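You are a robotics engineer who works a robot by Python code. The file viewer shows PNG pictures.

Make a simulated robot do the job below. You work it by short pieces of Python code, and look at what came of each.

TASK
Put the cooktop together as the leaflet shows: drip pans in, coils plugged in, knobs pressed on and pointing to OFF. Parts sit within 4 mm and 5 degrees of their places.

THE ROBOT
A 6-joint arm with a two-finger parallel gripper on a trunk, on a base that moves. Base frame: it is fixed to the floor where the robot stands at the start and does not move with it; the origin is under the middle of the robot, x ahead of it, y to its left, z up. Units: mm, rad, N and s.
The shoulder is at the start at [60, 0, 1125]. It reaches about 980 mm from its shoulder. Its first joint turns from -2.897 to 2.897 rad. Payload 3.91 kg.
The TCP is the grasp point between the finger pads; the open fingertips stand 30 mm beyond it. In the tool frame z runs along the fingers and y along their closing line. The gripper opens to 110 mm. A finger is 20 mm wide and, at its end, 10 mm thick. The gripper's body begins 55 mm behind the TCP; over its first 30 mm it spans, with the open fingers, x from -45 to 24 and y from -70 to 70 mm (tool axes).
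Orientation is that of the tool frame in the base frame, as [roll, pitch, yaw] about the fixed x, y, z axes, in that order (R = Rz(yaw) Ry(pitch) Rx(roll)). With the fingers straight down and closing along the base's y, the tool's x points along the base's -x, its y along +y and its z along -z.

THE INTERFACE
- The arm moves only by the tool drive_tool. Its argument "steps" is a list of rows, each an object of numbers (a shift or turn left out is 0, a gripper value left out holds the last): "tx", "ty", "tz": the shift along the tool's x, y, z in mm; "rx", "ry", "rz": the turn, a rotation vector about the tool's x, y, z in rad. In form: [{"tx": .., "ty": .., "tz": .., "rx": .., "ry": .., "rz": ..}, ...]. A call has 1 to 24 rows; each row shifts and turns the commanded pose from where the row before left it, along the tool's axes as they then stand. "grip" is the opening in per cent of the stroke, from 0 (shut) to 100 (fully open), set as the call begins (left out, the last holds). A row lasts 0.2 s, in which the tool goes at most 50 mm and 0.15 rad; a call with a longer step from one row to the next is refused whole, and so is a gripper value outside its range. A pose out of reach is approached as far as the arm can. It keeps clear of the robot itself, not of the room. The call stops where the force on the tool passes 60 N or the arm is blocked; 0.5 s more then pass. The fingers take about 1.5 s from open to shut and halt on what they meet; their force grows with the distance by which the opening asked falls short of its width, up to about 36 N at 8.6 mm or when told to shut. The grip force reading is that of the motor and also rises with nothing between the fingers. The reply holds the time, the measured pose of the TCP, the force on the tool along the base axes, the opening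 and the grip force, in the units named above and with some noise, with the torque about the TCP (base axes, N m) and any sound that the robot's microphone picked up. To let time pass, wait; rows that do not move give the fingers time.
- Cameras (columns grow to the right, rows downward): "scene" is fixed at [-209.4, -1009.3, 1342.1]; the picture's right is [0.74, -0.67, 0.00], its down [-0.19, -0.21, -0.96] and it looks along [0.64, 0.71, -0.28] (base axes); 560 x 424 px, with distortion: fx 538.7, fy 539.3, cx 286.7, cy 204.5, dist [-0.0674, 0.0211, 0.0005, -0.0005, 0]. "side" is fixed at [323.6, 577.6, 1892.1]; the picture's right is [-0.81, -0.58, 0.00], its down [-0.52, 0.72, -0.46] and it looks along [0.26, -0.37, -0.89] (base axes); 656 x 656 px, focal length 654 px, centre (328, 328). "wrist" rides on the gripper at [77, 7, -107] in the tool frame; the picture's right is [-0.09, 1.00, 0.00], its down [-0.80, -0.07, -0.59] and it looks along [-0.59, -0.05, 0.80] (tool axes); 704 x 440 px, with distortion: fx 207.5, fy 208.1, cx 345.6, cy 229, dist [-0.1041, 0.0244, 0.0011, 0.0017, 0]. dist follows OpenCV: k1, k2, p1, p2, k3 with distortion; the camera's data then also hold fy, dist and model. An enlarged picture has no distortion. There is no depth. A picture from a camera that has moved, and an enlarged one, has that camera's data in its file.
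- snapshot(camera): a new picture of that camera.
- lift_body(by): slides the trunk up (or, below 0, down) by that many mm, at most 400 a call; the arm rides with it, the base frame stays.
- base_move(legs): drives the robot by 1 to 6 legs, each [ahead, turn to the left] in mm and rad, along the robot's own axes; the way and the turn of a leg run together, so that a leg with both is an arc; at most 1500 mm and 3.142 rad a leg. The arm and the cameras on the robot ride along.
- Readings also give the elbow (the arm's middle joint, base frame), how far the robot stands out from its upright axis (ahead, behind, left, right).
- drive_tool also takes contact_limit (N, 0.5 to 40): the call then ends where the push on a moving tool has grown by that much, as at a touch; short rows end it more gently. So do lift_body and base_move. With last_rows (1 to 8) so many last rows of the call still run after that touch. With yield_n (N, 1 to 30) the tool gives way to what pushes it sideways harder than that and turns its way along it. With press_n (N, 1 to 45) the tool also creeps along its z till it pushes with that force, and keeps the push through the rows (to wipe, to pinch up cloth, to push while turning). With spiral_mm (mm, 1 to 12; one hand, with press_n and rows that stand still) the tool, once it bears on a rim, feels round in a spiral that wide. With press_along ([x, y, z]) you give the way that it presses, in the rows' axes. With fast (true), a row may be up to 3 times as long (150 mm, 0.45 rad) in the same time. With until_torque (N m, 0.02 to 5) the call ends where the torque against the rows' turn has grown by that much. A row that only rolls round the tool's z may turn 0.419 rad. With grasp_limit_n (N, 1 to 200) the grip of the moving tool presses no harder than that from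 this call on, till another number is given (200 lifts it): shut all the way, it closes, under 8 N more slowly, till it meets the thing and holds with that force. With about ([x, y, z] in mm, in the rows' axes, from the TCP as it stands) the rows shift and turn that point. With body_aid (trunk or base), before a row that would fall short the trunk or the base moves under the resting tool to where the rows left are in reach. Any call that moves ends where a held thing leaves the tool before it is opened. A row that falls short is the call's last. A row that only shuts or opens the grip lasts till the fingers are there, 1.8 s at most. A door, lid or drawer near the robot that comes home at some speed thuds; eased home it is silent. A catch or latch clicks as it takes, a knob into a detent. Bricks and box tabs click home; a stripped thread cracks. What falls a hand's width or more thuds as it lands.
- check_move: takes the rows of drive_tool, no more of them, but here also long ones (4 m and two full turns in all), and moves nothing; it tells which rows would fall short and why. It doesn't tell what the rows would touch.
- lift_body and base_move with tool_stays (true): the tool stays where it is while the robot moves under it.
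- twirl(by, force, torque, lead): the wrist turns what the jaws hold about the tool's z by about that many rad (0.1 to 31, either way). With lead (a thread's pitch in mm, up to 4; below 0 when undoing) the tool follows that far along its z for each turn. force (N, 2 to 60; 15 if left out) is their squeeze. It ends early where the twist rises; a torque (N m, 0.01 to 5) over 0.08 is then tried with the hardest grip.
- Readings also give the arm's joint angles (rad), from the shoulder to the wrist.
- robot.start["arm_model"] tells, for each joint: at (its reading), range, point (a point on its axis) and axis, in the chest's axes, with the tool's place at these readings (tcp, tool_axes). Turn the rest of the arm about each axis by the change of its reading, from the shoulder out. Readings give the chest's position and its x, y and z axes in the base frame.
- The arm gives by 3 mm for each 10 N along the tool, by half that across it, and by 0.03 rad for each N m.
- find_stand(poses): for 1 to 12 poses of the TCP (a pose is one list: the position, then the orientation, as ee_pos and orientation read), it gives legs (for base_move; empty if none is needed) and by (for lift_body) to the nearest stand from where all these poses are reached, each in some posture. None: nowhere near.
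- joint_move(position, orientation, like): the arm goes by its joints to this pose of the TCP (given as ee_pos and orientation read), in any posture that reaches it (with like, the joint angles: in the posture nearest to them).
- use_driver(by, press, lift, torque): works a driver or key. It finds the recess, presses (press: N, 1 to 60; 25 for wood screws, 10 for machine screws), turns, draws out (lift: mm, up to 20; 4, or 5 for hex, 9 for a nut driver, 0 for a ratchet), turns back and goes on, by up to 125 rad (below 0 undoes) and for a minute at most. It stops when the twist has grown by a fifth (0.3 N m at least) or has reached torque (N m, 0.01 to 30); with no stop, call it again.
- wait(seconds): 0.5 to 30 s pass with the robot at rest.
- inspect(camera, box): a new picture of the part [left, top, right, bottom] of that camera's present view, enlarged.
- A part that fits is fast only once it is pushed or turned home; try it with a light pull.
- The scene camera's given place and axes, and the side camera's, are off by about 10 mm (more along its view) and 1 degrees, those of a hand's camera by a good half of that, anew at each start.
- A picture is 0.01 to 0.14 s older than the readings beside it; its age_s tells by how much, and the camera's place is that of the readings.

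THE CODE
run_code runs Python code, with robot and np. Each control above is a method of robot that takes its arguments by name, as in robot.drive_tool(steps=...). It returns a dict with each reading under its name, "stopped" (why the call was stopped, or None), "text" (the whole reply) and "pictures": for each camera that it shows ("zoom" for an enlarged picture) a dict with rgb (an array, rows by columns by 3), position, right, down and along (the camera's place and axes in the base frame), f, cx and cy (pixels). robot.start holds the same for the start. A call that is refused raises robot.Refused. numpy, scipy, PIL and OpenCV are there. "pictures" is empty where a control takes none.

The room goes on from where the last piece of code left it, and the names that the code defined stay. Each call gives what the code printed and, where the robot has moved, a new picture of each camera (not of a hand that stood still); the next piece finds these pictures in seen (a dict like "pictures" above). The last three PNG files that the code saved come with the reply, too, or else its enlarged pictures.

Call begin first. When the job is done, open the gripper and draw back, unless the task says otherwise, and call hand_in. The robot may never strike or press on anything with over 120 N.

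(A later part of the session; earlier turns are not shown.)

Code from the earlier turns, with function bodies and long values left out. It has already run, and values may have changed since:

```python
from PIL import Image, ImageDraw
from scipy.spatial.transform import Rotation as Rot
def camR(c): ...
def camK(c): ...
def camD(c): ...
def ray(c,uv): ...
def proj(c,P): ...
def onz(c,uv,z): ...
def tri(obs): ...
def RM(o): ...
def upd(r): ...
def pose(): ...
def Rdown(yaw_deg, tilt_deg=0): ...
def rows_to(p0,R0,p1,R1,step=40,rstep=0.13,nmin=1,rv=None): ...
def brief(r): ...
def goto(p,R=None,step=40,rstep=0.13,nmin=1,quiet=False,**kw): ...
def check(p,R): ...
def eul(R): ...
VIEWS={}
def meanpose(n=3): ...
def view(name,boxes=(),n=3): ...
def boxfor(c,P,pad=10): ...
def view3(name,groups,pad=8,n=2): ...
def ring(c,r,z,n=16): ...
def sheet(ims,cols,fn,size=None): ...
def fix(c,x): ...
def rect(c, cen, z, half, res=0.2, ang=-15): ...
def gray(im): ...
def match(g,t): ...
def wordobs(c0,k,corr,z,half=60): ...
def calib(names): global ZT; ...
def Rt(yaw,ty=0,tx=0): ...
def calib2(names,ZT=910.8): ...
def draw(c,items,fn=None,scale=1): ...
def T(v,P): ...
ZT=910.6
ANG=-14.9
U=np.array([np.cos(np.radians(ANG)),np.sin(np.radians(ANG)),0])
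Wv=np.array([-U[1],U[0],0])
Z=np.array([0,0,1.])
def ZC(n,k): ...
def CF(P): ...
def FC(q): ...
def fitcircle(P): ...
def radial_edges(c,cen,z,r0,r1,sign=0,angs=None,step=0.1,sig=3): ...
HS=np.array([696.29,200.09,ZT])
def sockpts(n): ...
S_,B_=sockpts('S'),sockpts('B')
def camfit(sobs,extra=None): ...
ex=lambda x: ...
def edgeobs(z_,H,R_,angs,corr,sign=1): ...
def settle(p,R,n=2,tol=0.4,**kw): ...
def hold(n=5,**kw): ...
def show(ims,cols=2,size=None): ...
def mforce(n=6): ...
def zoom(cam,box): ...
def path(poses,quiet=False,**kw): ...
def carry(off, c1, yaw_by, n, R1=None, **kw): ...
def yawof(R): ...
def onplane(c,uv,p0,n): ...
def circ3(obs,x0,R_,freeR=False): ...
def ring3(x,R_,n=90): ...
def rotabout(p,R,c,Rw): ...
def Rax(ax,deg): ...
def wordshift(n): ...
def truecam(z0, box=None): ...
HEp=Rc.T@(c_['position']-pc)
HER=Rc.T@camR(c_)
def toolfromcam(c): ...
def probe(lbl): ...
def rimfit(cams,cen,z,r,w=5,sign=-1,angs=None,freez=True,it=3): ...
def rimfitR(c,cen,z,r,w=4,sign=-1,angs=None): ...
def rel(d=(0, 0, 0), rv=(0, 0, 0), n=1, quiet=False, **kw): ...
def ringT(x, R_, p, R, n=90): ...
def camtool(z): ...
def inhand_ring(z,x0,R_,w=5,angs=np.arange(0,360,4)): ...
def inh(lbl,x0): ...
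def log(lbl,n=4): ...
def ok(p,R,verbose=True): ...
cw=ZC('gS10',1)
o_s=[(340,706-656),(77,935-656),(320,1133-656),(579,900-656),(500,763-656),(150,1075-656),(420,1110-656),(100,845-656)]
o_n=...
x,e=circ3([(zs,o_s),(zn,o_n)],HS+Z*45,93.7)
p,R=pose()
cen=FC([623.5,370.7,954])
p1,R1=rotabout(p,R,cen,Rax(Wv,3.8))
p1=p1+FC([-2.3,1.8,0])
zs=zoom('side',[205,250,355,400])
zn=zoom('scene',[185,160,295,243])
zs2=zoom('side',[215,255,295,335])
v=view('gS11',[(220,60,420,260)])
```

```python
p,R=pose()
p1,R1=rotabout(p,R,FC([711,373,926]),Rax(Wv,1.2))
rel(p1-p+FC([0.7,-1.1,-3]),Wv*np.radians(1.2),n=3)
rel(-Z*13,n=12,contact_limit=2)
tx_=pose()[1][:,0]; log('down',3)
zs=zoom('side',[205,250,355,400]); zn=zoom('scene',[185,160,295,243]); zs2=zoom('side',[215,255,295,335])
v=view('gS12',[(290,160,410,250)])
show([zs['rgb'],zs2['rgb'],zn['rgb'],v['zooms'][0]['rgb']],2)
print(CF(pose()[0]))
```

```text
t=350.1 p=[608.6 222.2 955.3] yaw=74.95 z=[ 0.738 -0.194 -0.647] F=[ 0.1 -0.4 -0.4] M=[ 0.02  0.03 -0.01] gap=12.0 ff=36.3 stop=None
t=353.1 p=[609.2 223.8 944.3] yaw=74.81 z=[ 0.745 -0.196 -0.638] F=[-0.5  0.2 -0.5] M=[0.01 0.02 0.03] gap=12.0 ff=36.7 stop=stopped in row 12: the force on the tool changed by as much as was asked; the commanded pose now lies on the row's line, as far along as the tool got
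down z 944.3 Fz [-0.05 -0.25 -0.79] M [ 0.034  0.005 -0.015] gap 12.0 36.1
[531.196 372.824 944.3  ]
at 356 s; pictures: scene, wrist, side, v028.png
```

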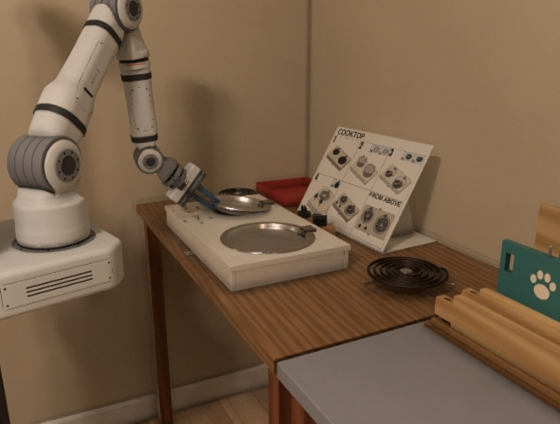

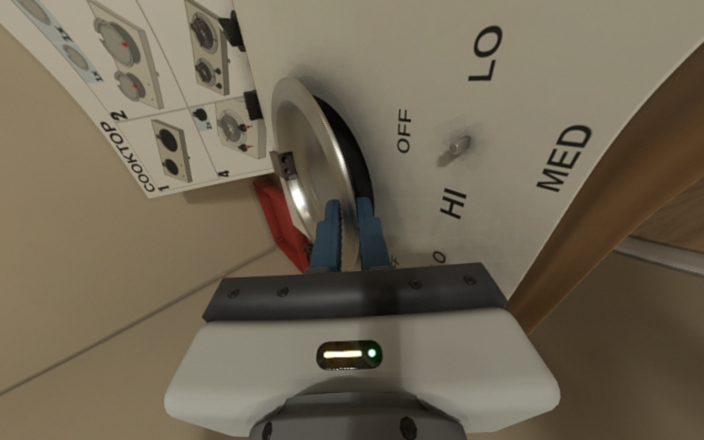

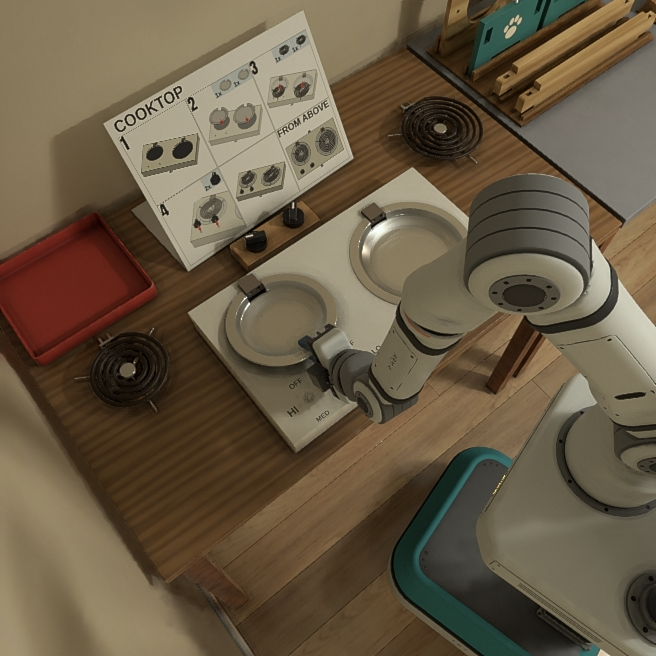

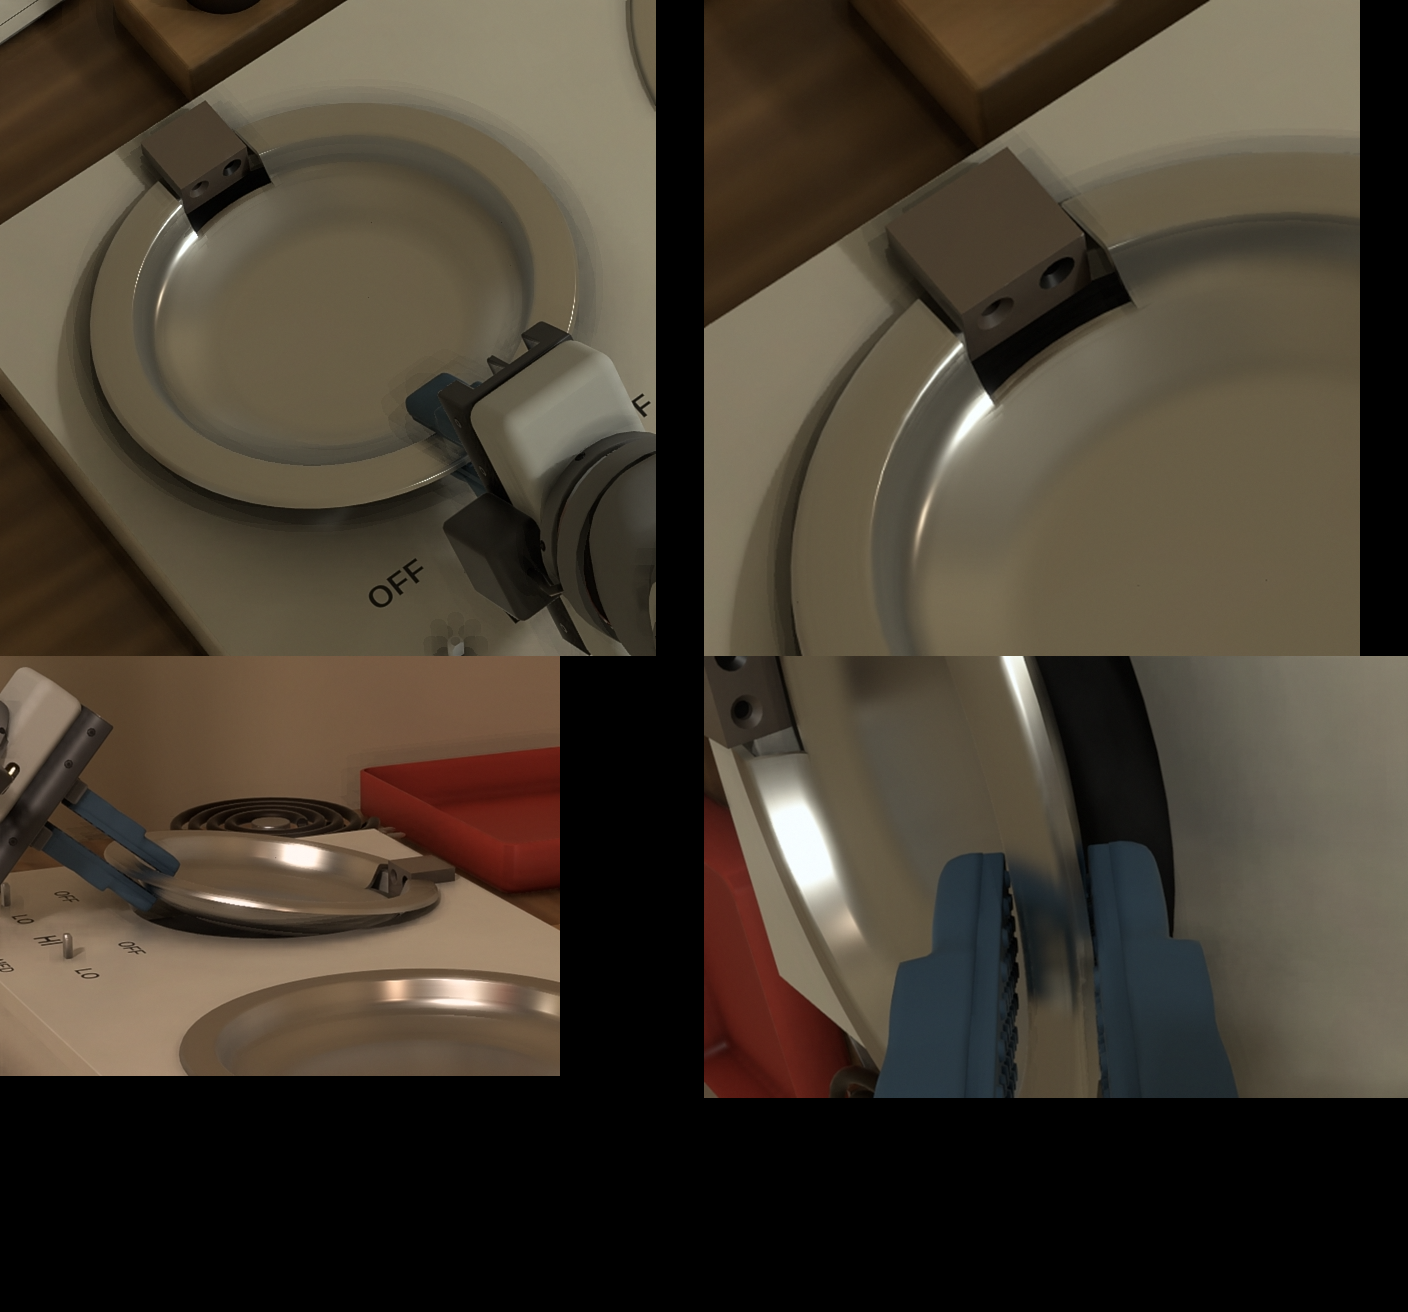

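```python
rel(Z*2.5,n=5,grip=17)
hold(2)
rel(-U*14,n=10,contact_limit=4)
z1=zoom('scene',[185,160,295,243])
rel(-U*14,n=10,contact_limit=4)
z2=zoom('scene',[185,160,295,243])
rel(-U*10,n=8,contact_limit=4)
z3=zoom('scene',[185,160,295,243]);zs=zoom('side',[205,250,355,400])
show([z1['rgb'],z2['rgb'],z3['rgb'],zs['rgb']],2)
```

```text
t=357.5 p=[608.4 222.  946.7] yaw=75.10 z=[ 0.741 -0.199 -0.641] F=[-0.5 -0.1 -0.9] M=[ 0.   -0.01 -0.02] gap=18.8 ff=0.2 stop=None
t=358.0 p=[608.3 221.9 946.6] yaw=75.10 z=[ 0.741 -0.199 -0.641] F=[ 0.1  0.  -0.6] M=[ 0.01 -0.01  0.02] gap=18.8 ff=0.1 stop=None
t=360.5 p=[594.1 226.3 946.9] yaw=75.10 z=[ 0.741 -0.199 -0.641] F=[ 0.  -0.1 -0.6] M=[ 0.02  0.   -0.02] gap=18.8 ff=0.7 stop=None
t=362.9 p=[580.8 229.9 948.2] yaw=75.10 z=[ 0.741 -0.199 -0.641] F=[0.4 0.  0.1] M=[ 0.01  0.   -0.01] gap=18.8 ff=0.0 stop=None
t=364.7 p=[570.7 233.  947.4] yaw=75.10 z=[ 0.741 -0.199 -0.641] F=[-0.6 -0.7  0.9] M=[-0.03  0.    0.  ] gap=18.8 ff=0.1 stop=None
at 365 s; pictures: scene, wrist, side, v029.png
```

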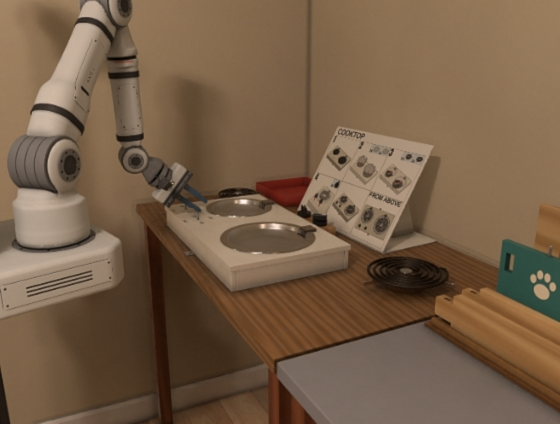

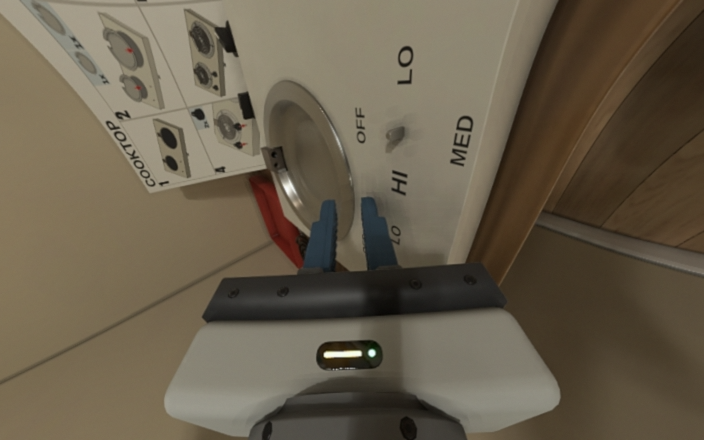

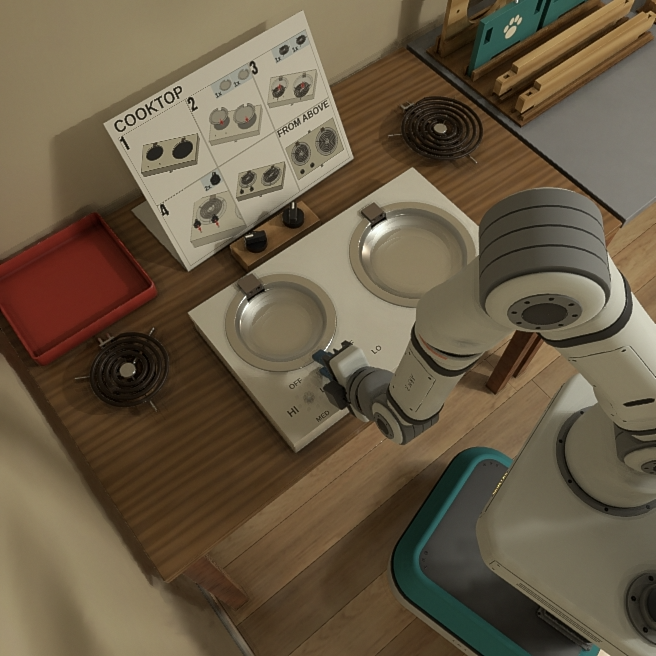

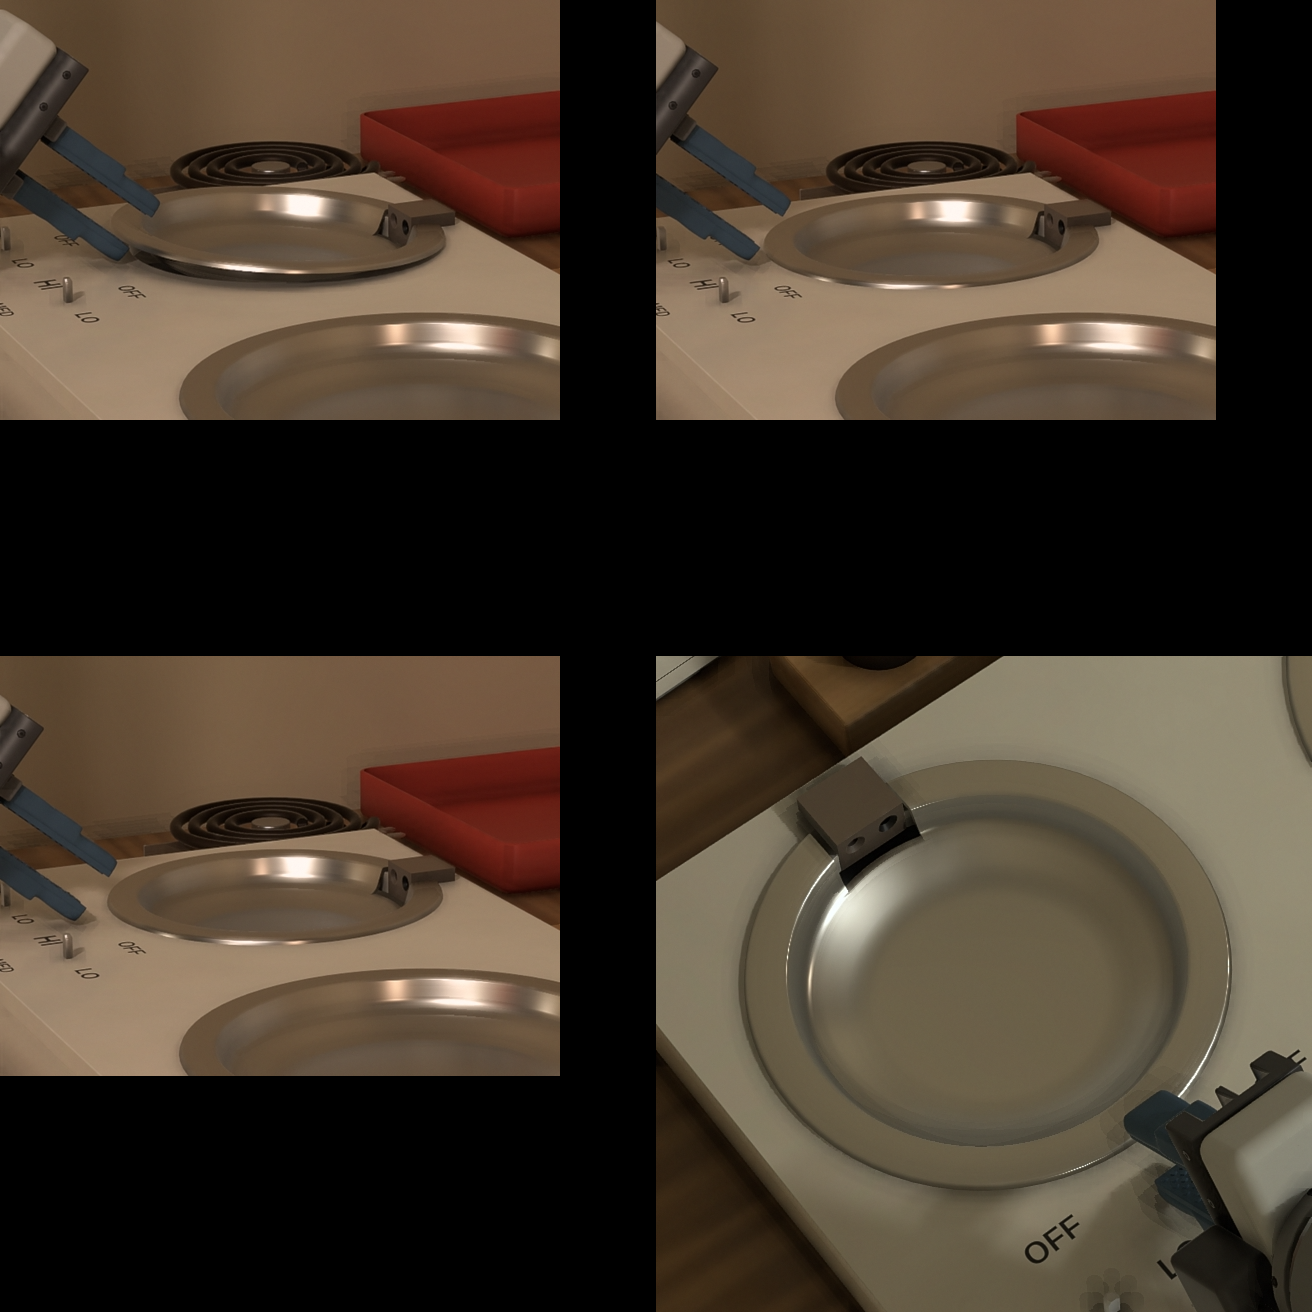

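```python
rel(Z*50+U*10,n=5)
p,R=pose()
tgt=FC([560,372,1060])
if ok(tgt,Rdown(75)): goto(tgt,Rdown(75),nmin=8)
goto(tgt,Rdown(-15),grip=100)
r=upd(robot.base_move(legs=[[60,0]]));brief(r);print(r['robot x, y, heading'])
goto(HS+U*50+Z*110,Rdown(-15))
v=view3('hS2',[ring(HS,100,ZT),ring(HS+U*85,30,ZT+5)])
c=ZC('hS2',0)
show([draw(c,[(ring(HS,93.7,ZT+1.5,60),'red','p')]),v['zooms'][1]['rgb']],2)
```

```text
t=366.2 p=[580.4 228.6 997.1] yaw=75.10 z=[ 0.741 -0.199 -0.641] F=[-0.7  0.6  0.1] M=[-0.01  0.01 -0.01] gap=18.8 ff=0.1 stop=None
t=368.3 p=[ 638.   214.9 1061.1] yaw=75.21 z=[-0.003  0.007 -1.   ] F=[-0.2  0.2  0.9] M=[ 0.01 -0.03  0.04] gap=18.8 ff=0.2 stop=None
t=371.3 p=[ 636.5  217.6 1058.1] yaw=-15.39 z=[ 0.001 -0.006 -1.   ] F=[-0.2  0.3 -0.3] M=[-0.04  0.01 -0.02] gap=109.6 ff=0.0 stop=None
t=372.7 p=[ 697.7  217.9 1060.5] yaw=-15.16 z=[ 0.001 -0.006 -1.   ] F=[-0.2 -0.3  0. ] M=[ 0.02  0.02 -0.01] gap=109.6 ff=0.2 stop=None
[147.8, 114.0, -0.001]
t=373.5 p=[ 742.5  186.7 1019.1] yaw=-15.27 z=[ 0.002  0.001 -1.   ] F=[-1.  -0.1 -0.3] M=[-0.02 -0.02  0.02] gap=109.6 ff=0.1 stop=None
at 374 s; pictures: scene, wrist, side, v030.png
```

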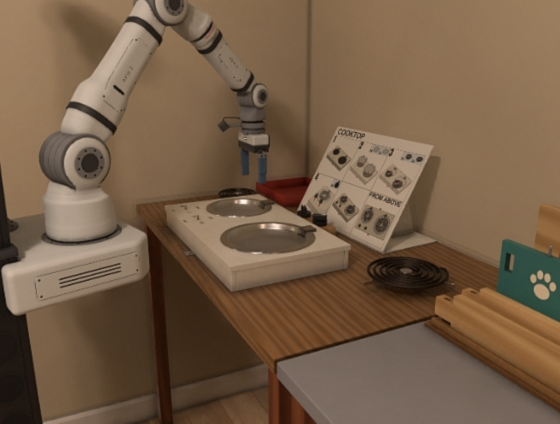

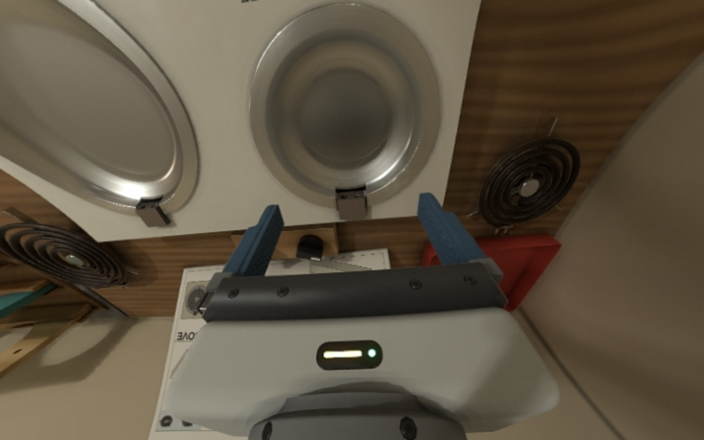

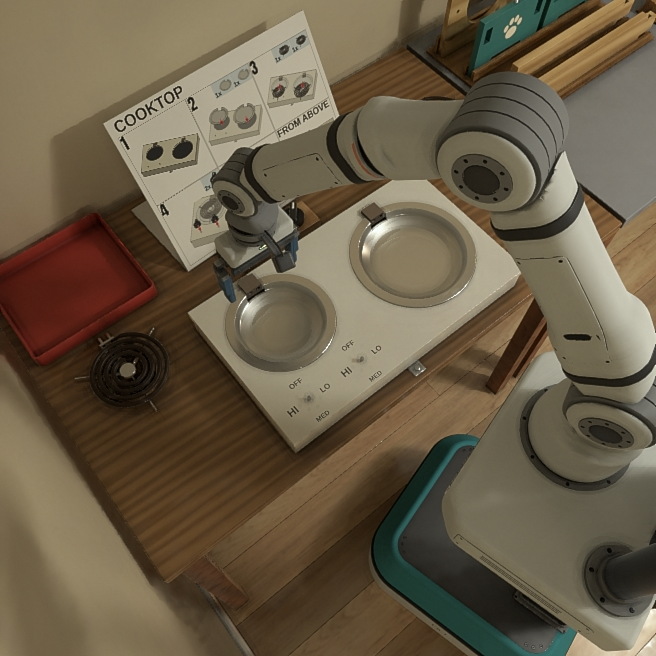

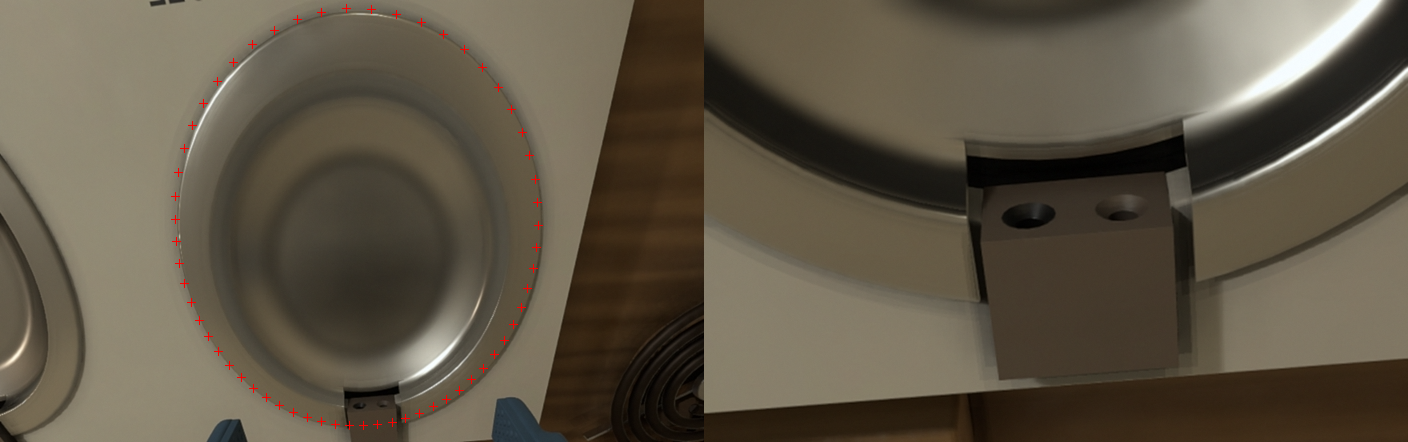

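```python
CB=np.array([715,-368,885.])
goto((620,0,1060),Rdown(-15),quiet=True)
goto((640,-300,1040),Rdown(-15),quiet=True)
for i,(d,h,yaw) in enumerate([((30,0),110,-15),((0,0),75,-15),((0,20),90,-75),((-10,0),90,45)]):
    p=CB+U*d[0]+Wv*d[1]+Z*h; R=Rdown(yaw)
    if not ok(p,R): continue
    goto(p,R)
    view3('cB%d'%i,[ring(CB,118,880),ring(CB,32,885),ring(CB+U*98,25,875)])
show([VIEWS['cB%d'%i]['zooms'][0]['rgb'] for i in range(4)],2)
show([VIEWS['cB%d'%i]['zooms'][1]['rgb'] for i in range(4)],2)
show([VIEWS['cB%d'%i]['zooms'][2]['rgb'] for i in range(4)],2)
```

```text
t=379.3 p=[ 744.  -376.9  997.3] yaw=-15.16 z=[-0.001  0.001 -1.   ] F=[ 0.6  0.5 -0.5] M=[ 0.   -0.01  0.  ] gap=109.6 ff=0.0 stop=None
t=381.1 p=[ 717.  -365.5  960. ] yaw=-14.76 z=[-0.002 -0.007 -1.   ] F=[ 0.7  1.3 -0.5] M=[-0.07  0.01  0.01] gap=109.6 ff=0.1 stop=None
t=384.3 p=[ 719.7 -348.6  974.2] yaw=-75.09 z=[-0.002  0.001 -1.   ] F=[ 0.  -0.1  0. ] M=[ 0.02  0.04 -0.01] gap=109.6 ff=0.0 stop=None
t=389.2 p=[ 705.3 -366.   973.7] yaw=45.24 z=[-0.003  0.    -1.   ] F=[-0.6 -1.3 -0.6] M=[ 0.02  0.01 -0.02] gap=109.6 ff=0.1 stop=None
at 390 s; pictures: scene, wrist, side, v031.png, v032.png, v033.png
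```

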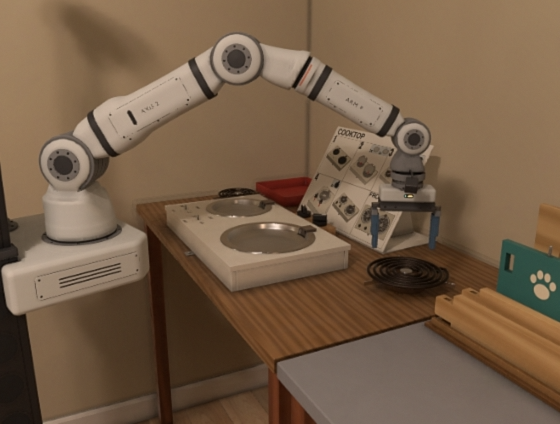

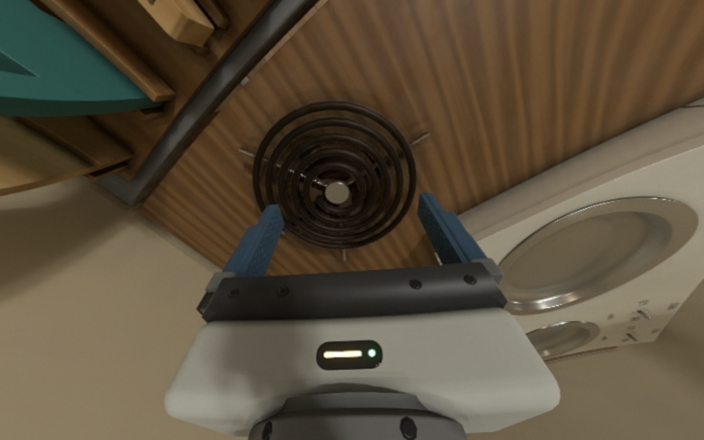

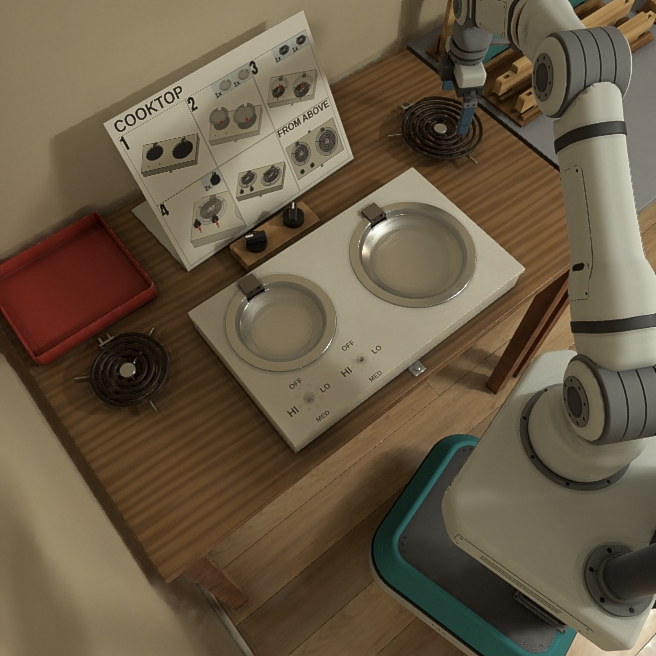

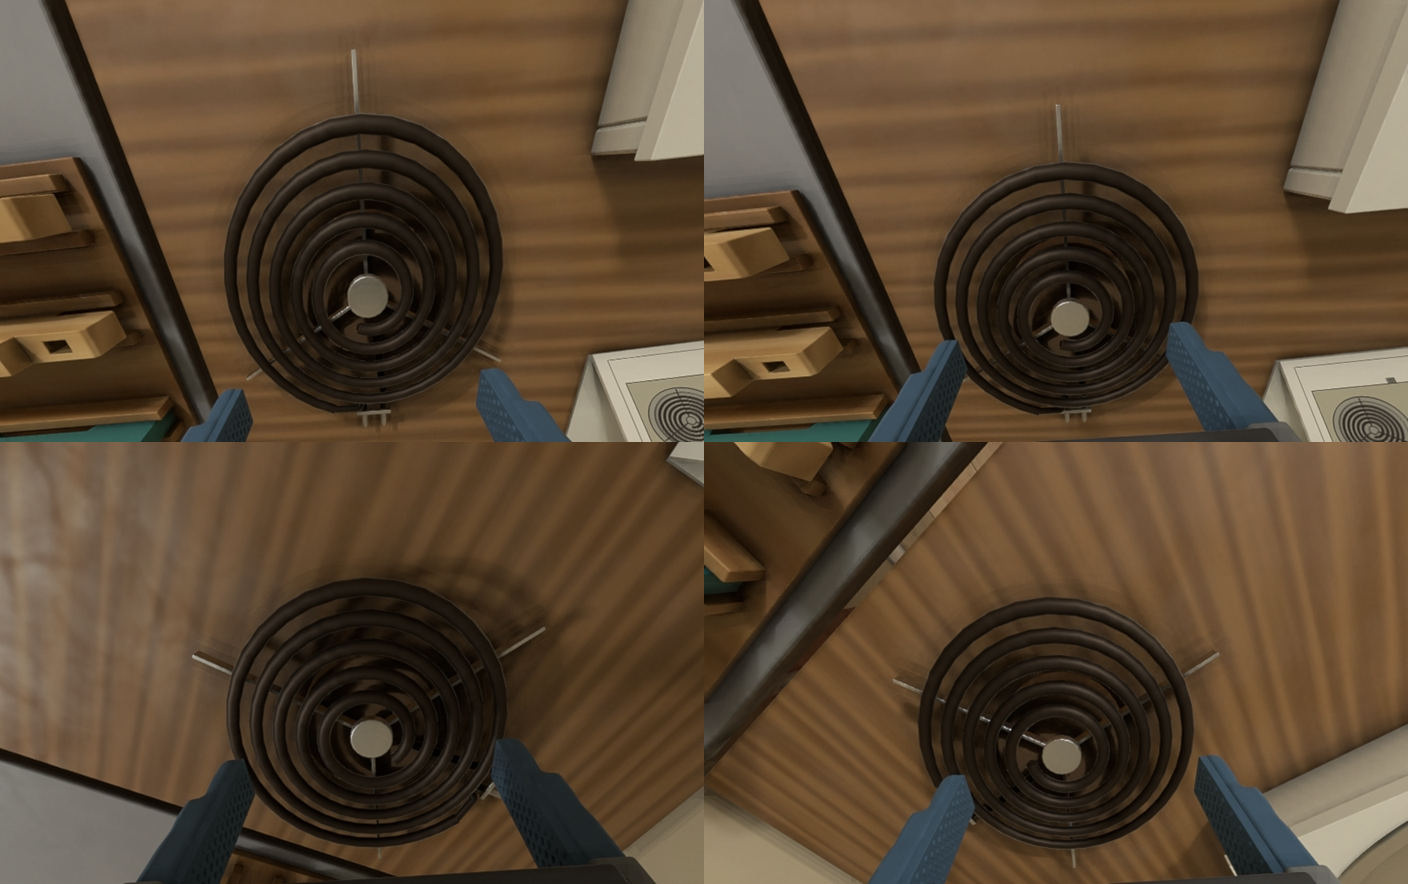

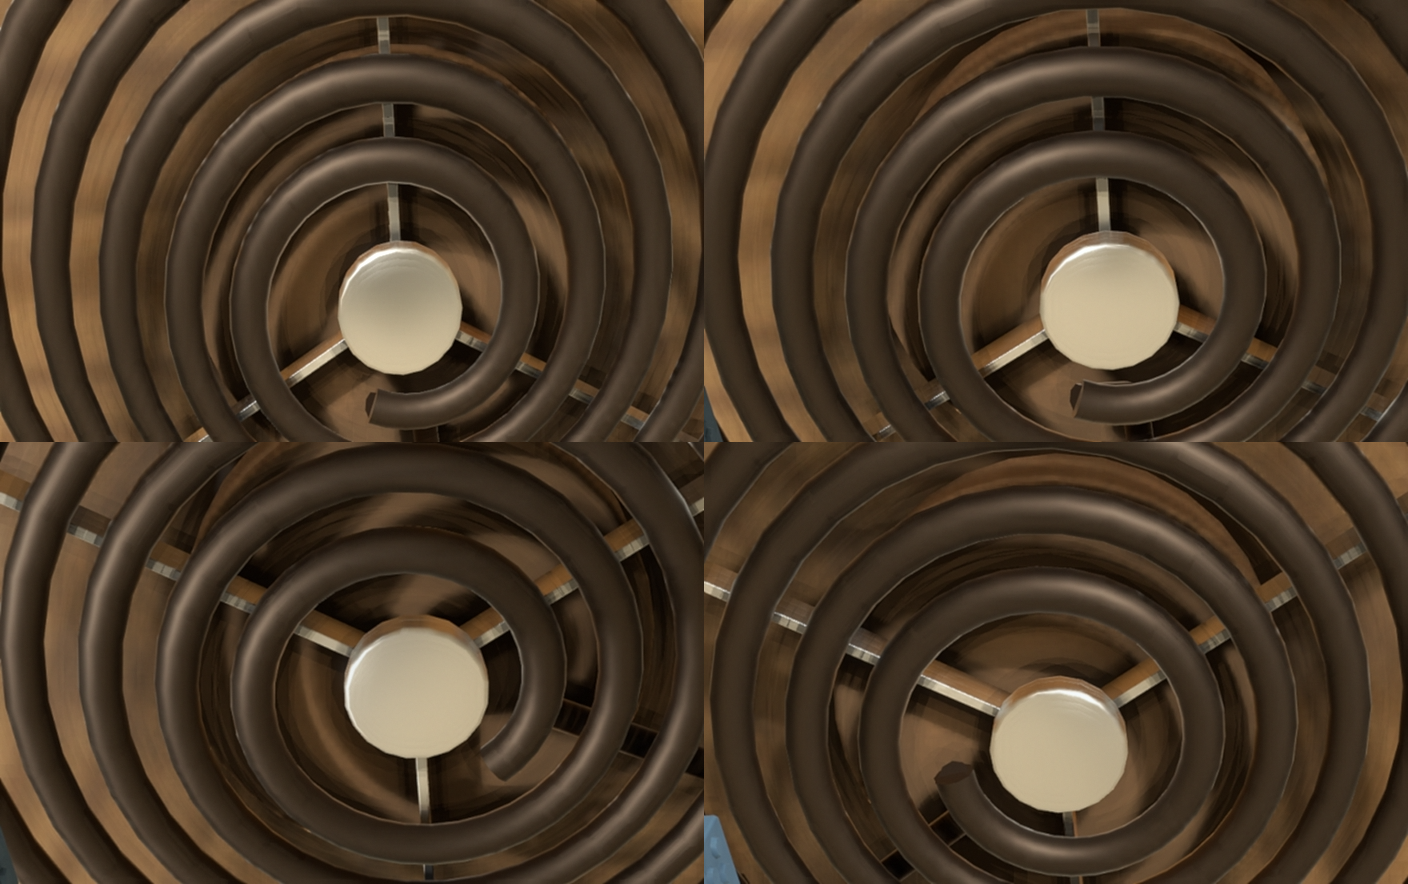

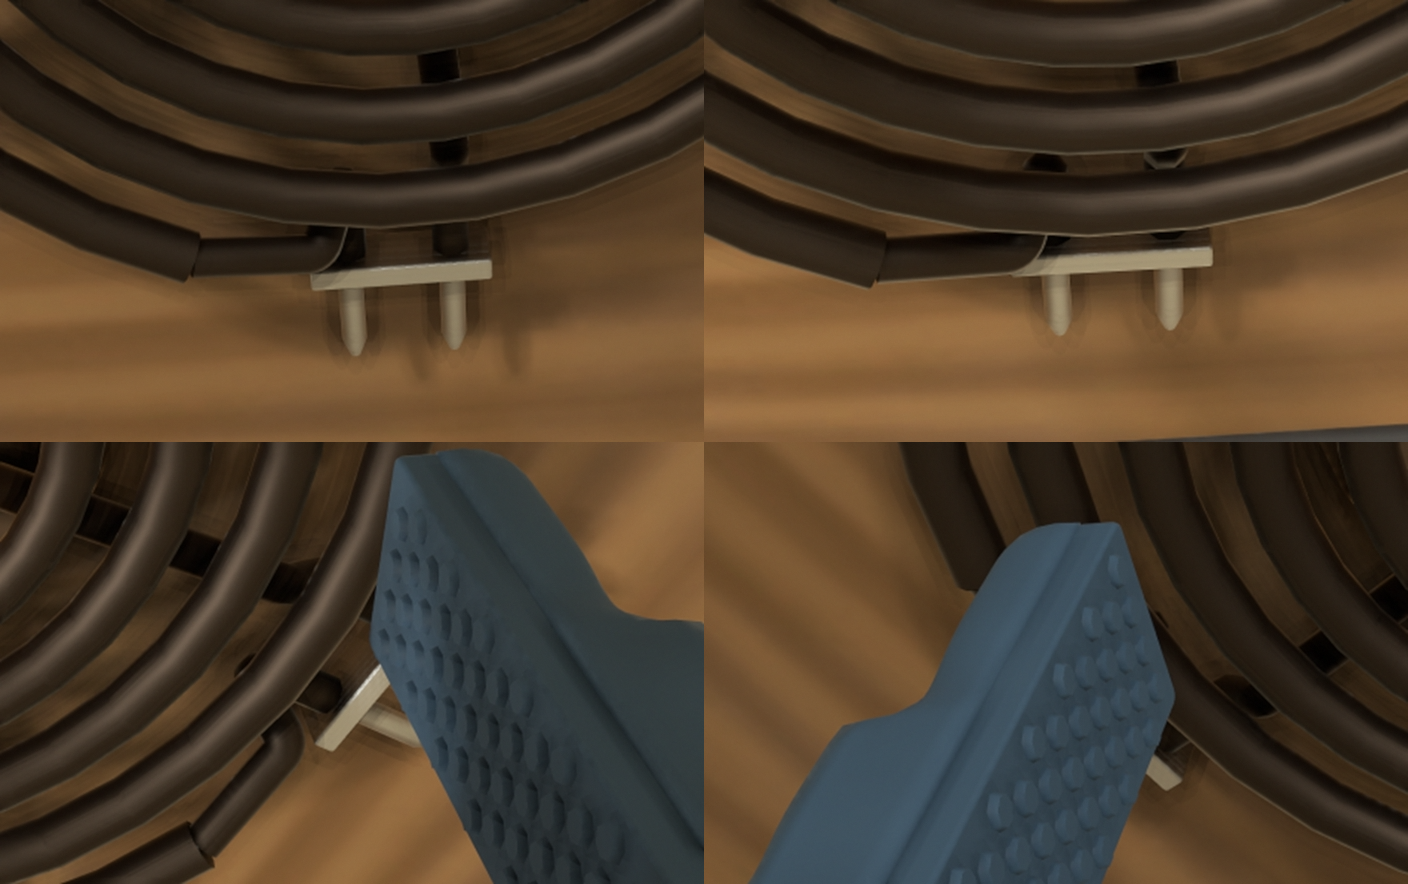

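```python
cs0=[ZC('cB%d'%i,0) for i in range(4)];cs1=[ZC('cB%d'%i,1) for i in range(4)];cs2=[ZC('cB%d'%i,2) for i in range(4)]
med=tri(list(zip(cs1,[(400,313),(1109-704,307),(416,693-442),(1059-704,751-442)])));print('med',med,CF(med[0]))
M=med[0]
def rep(n,q): print(n,CF(q[0])-CF(M),q[1])
rep('frontleg',tri(list(zip(cs0,[(353,50),(1058-704,105),(545,629-442),(1219-704,655-442)]))))
rep('rightleg',tri([(cs0[0],(247,379)),(cs0[2],(380,858-442)),(cs0[3],(893-704,681-442))]))
rep('leftleg',tri([(cs0[0],(501,360)),(cs0[2],(192,657-442)),(cs0[3],(1074-704,866-442))]))
rep('plateR',tri([(cs2[0],(312,290)),(cs2[2],(331,751-442))]))
rep('plateL',tri([(cs2[0],(491,277)),(cs2[1],(1211-704,265)),(cs2[3],(1168-704,790-442))]))
rep('pinR',tri([(cs2[0],(356,356)),(cs2[1],(1061-704,335))]))
rep('pinL',tri([(cs2[0],(455,350)),(cs2[1],(1171-704,331))]))
im,back=rect(cs0[0],M,M[2]-3,120,0.25,ang=ANG)
im2,_=rect(cs1[0],M,M[2]-3,48,0.1,ang=ANG)
def grid(im,half,res,step=10):
    I=Image.fromarray(im);D=ImageDraw.Draw(I);n=im.shape[0]
    for k in np.arange(-half,half+1,step):
        x=(n-1)/2+k/res; col=(0,255,255) if k==0 else (0,160,160)
        for m in np.arange(-half,half+1,step):
            y=(n-1)/2+m/res; D.line([(x-2,y),(x+2,y)],fill=col);D.line([(x,y-2),(x,y+2)],fill=col)
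    return I
br=lambda im:(255*(im/255.)**0.65).astype('u1')
show([grid(br(im),120,0.25),grid(br(im2),40,0.1,5)],2)
```

```text
med (array([ 723.45 , -364.136,  885.218]), [0.8, 0.4, 0.8, 0.5]) [ 792.756 -165.87   885.218]
frontleg [-71.699   9.965 151.504] [12.3, 25.2, 91.7, 66.0]
rightleg [ 52.612 -94.089  -4.731] [0.6, 0.5, 0.4]
leftleg [-32.604  30.356 118.516] [21.8, 47.0, 40.8]
plateR [ 96.109 -14.507 -10.183] [0.5, 0.5]
plateL [ 98.587  12.66  -12.762] [0.3, 0.5, 0.6]
pinR [113.766  -9.019 -15.396] [0.1, 0.1]
pinL [113.448   6.779 -14.569] [0.1, 0.1]
at 390 s; pictures: v034.png
```

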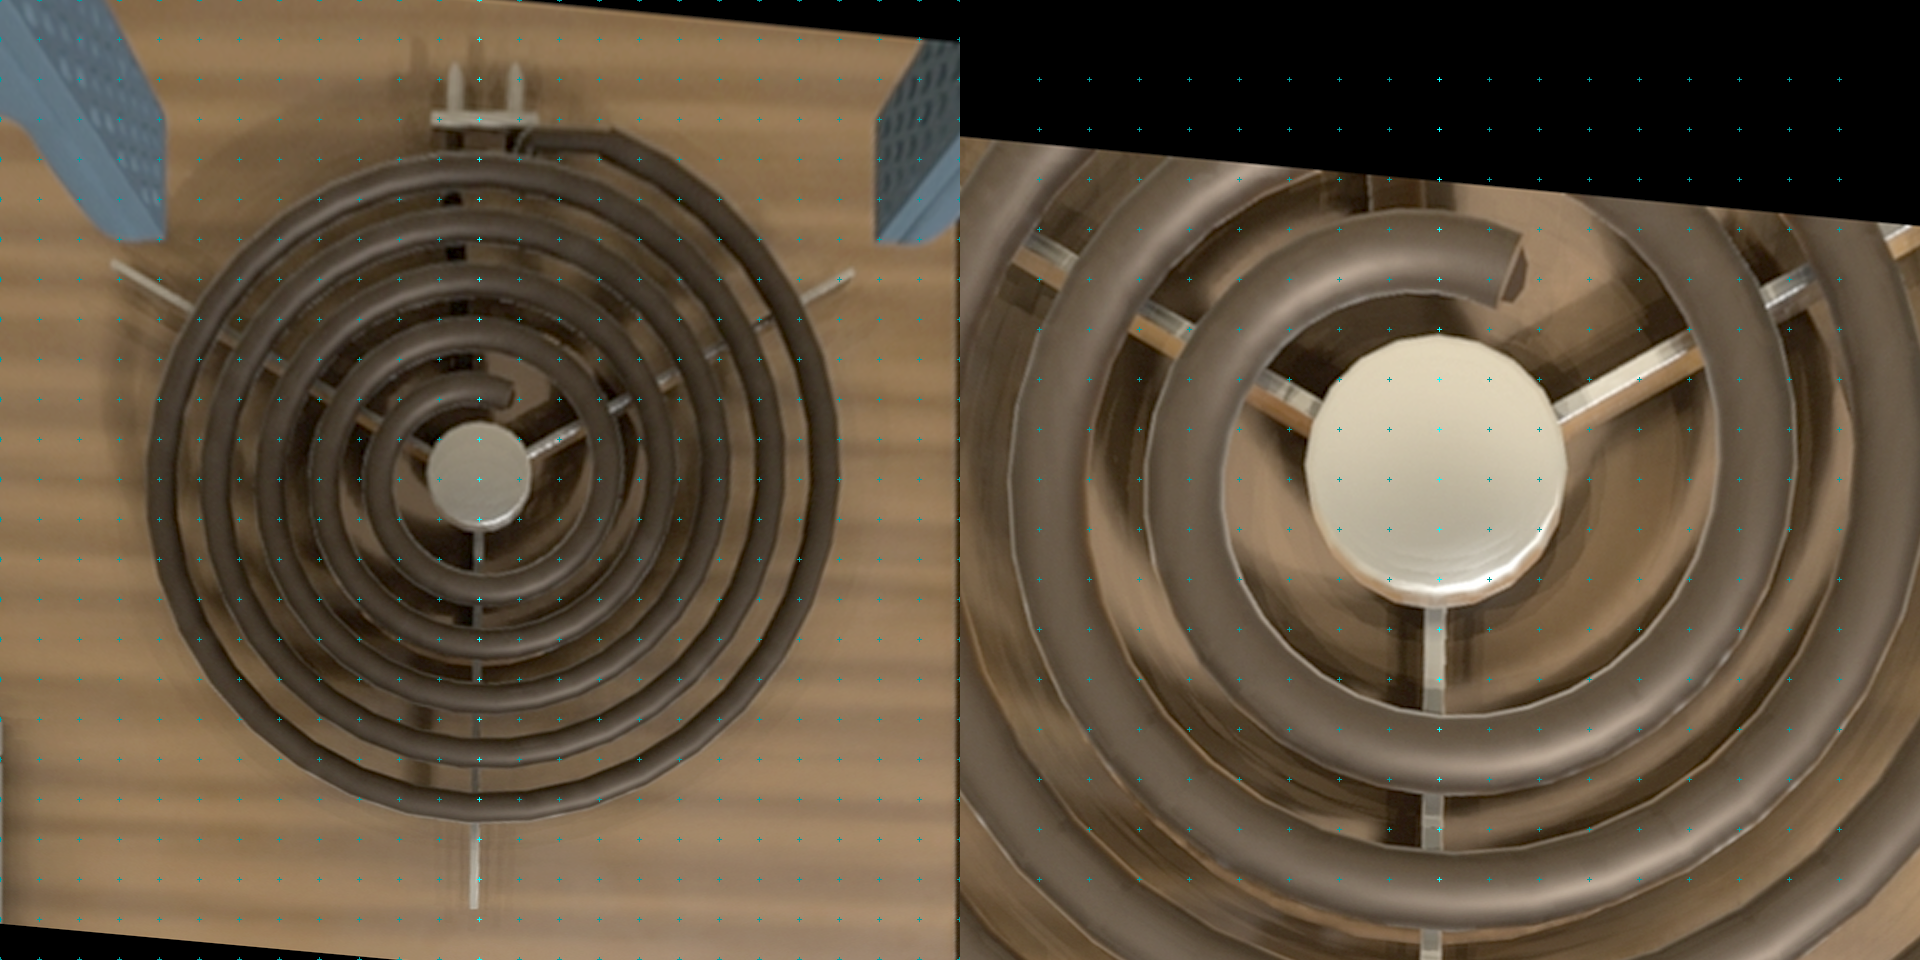

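```python
rep('front',tri([(cs0[0],(353,50)),(cs0[1],(1058-704,105)),(cs0[2],(192,657-442)),(cs0[3],(1219-704,655-442))]))
rep('left',tri([(cs0[0],(501,360)),(cs0[2],(545,629-442)),(cs0[3],(1074-704,866-442))]))
rep('outer end',tri([(cs2[0],(192,257)),(cs2[1],(880-704,259)),(cs2[2],(201,845-442))]))
rep('inner end',tri([(cs1[0],(374,408)),(cs1[1],(1078-704,400)),(cs1[2],(494,768-442)),(cs1[3],(953-704,774-442))]))
zq1=zoom('scene',[355,240,455,315])
show([zq1['rgb']],1,size=1100)
def fingers(cen,th,a0,pin,pout,z):
    a=np.radians(th+a0); e=np.array([np.cos(a),np.sin(a),0]); t=np.array([-e[1],e[0],0]); o=np.array([cen[0],cen[1],z])+t*2.2
    return [np.array([o+e*y+t*x for y,x in [(y0,-10),(y0,10),(y1,10),(y1,-10)]]) for y0,y1 in [(pin,pin-10),(pout,pout+10)]],o+e*(pin+pout)/2,e
Fg,_,_=fingers(M,ANG-0.6,254,24,94,M[2]-1)
show([draw(c,[(Fg[0],'red','c'),(Fg[1],'red','c')]) for c in (cs1[0],cs1[3])],2)
```

```text
front [-107.683    1.433   -3.248] [0.7, 0.4, 0.9, 0.3]
left [55.643 92.908 -6.379] [0.9, 0.5, 0.6]
outer end [ 81.031 -30.431   1.406] [0.4, 0.1, 0.3]
inner end [19.551 -7.455 -0.041] [1.1, 0.3, 0.7, 0.8]
at 390 s; pictures: v035.png, v036.png
```

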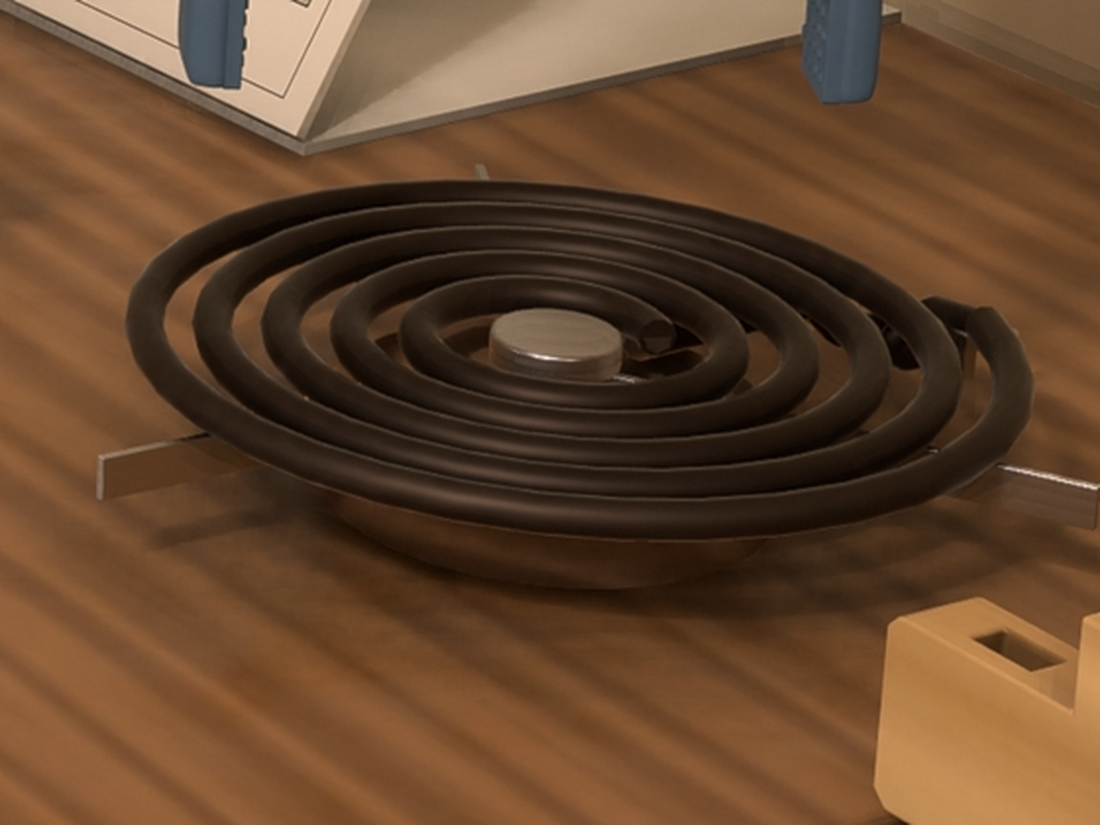

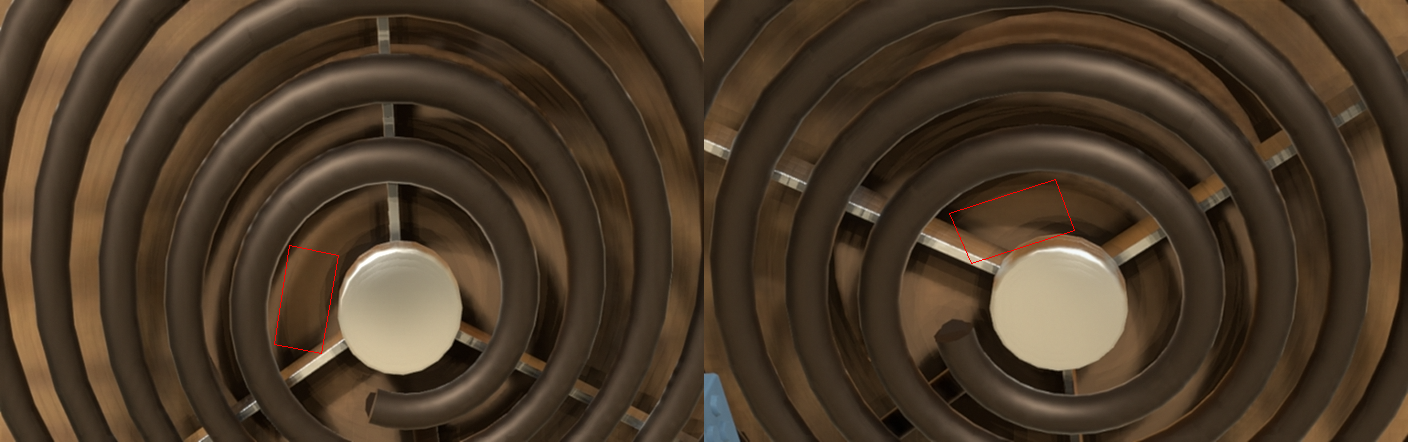

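```python
hp=[];hr=[]
for k,v in VIEWS.items():
    c=fix(v['cam'],'wrist'); hp.append(v['R'].T@(c['position']-v['p'])); hr.append(v['R'].T@camR(c))
hp=np.array(hp); print(np.median(hp,0),hp.std(0),HEp)
rv=Rot.from_matrix([HER.T@r for r in hr]).as_rotvec(); print(np.median(rv,0)*1000,rv.std(0)*1000)
HEp=np.median(hp,0); HER=HER@Rot.from_rotvec(np.median(rv,0)).as_matrix()
THB=ANG-0.7
Fg,GC,e=fingers(M,THB,250,23.8,93.8,M[2])
RG=Rdown(THB+250-180-90); print(RG[:,1],e,GC)
G=GC+Z*22
goto(G+Z*60,RG,grip=70/1.1)
goto(G+Z*18,RG,step=15)
r=upd(robot.wait(seconds=0.5));brief(r)
z=robot.inspect(camera='wrist',box=[370,160,470,240])['pictures']['zoom']
z2=robot.inspect(camera='wrist',box=[260,160,440,260])['pictures']['zoom']
g=r['finger_gap']/2
def fpts(g): return [(np.array([(10,s*g,0),(10,s*g,30),(10,s*(g+10),30),(10,s*(g+10),0)]),'red','l') for s in (1,-1)]
show([draw(camtool(z),fpts(g)),draw(camtool(z2),fpts(g))],2)
```

```text
[  87.222    4.1   -112.288] [0.895 0.85  0.964] [  87.105    4.52  -111.265]
[ 0.79  -0.154 -0.83 ] [1.493 1.341 1.422]
[0.582 0.813 0.   ] [-0.582 -0.813  0.   ] [ 691.01  -413.227  885.218]
t=392.8 p=[ 691.6 -413.4  965.7] yaw=-35.90 z=[ 0.004  0.003 -1.   ] F=[-0.7 -0.4 -0.8] M=[ 0.03 -0.05 -0.01] gap=69.6 ff=0.1 stop=None
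t=393.9 p=[ 689.2 -411.8  925.6] yaw=-35.79 z=[ 0.001  0.005 -1.   ] F=[-0.1 -0.3 -0.3] M=[-0.01 -0.02 -0.01] gap=69.6 ff=0.0 stop=None
t=394.4 p=[ 689.2 -411.9  925.5] yaw=-35.79 z=[ 0.001  0.005 -1.   ] F=[-0.4 -0.4 -0.2] M=[ 0.04  0.01 -0.01] gap=69.6 ff=0.1 stop=None
at 394 s; pictures: scene, wrist, side, v037.png
```

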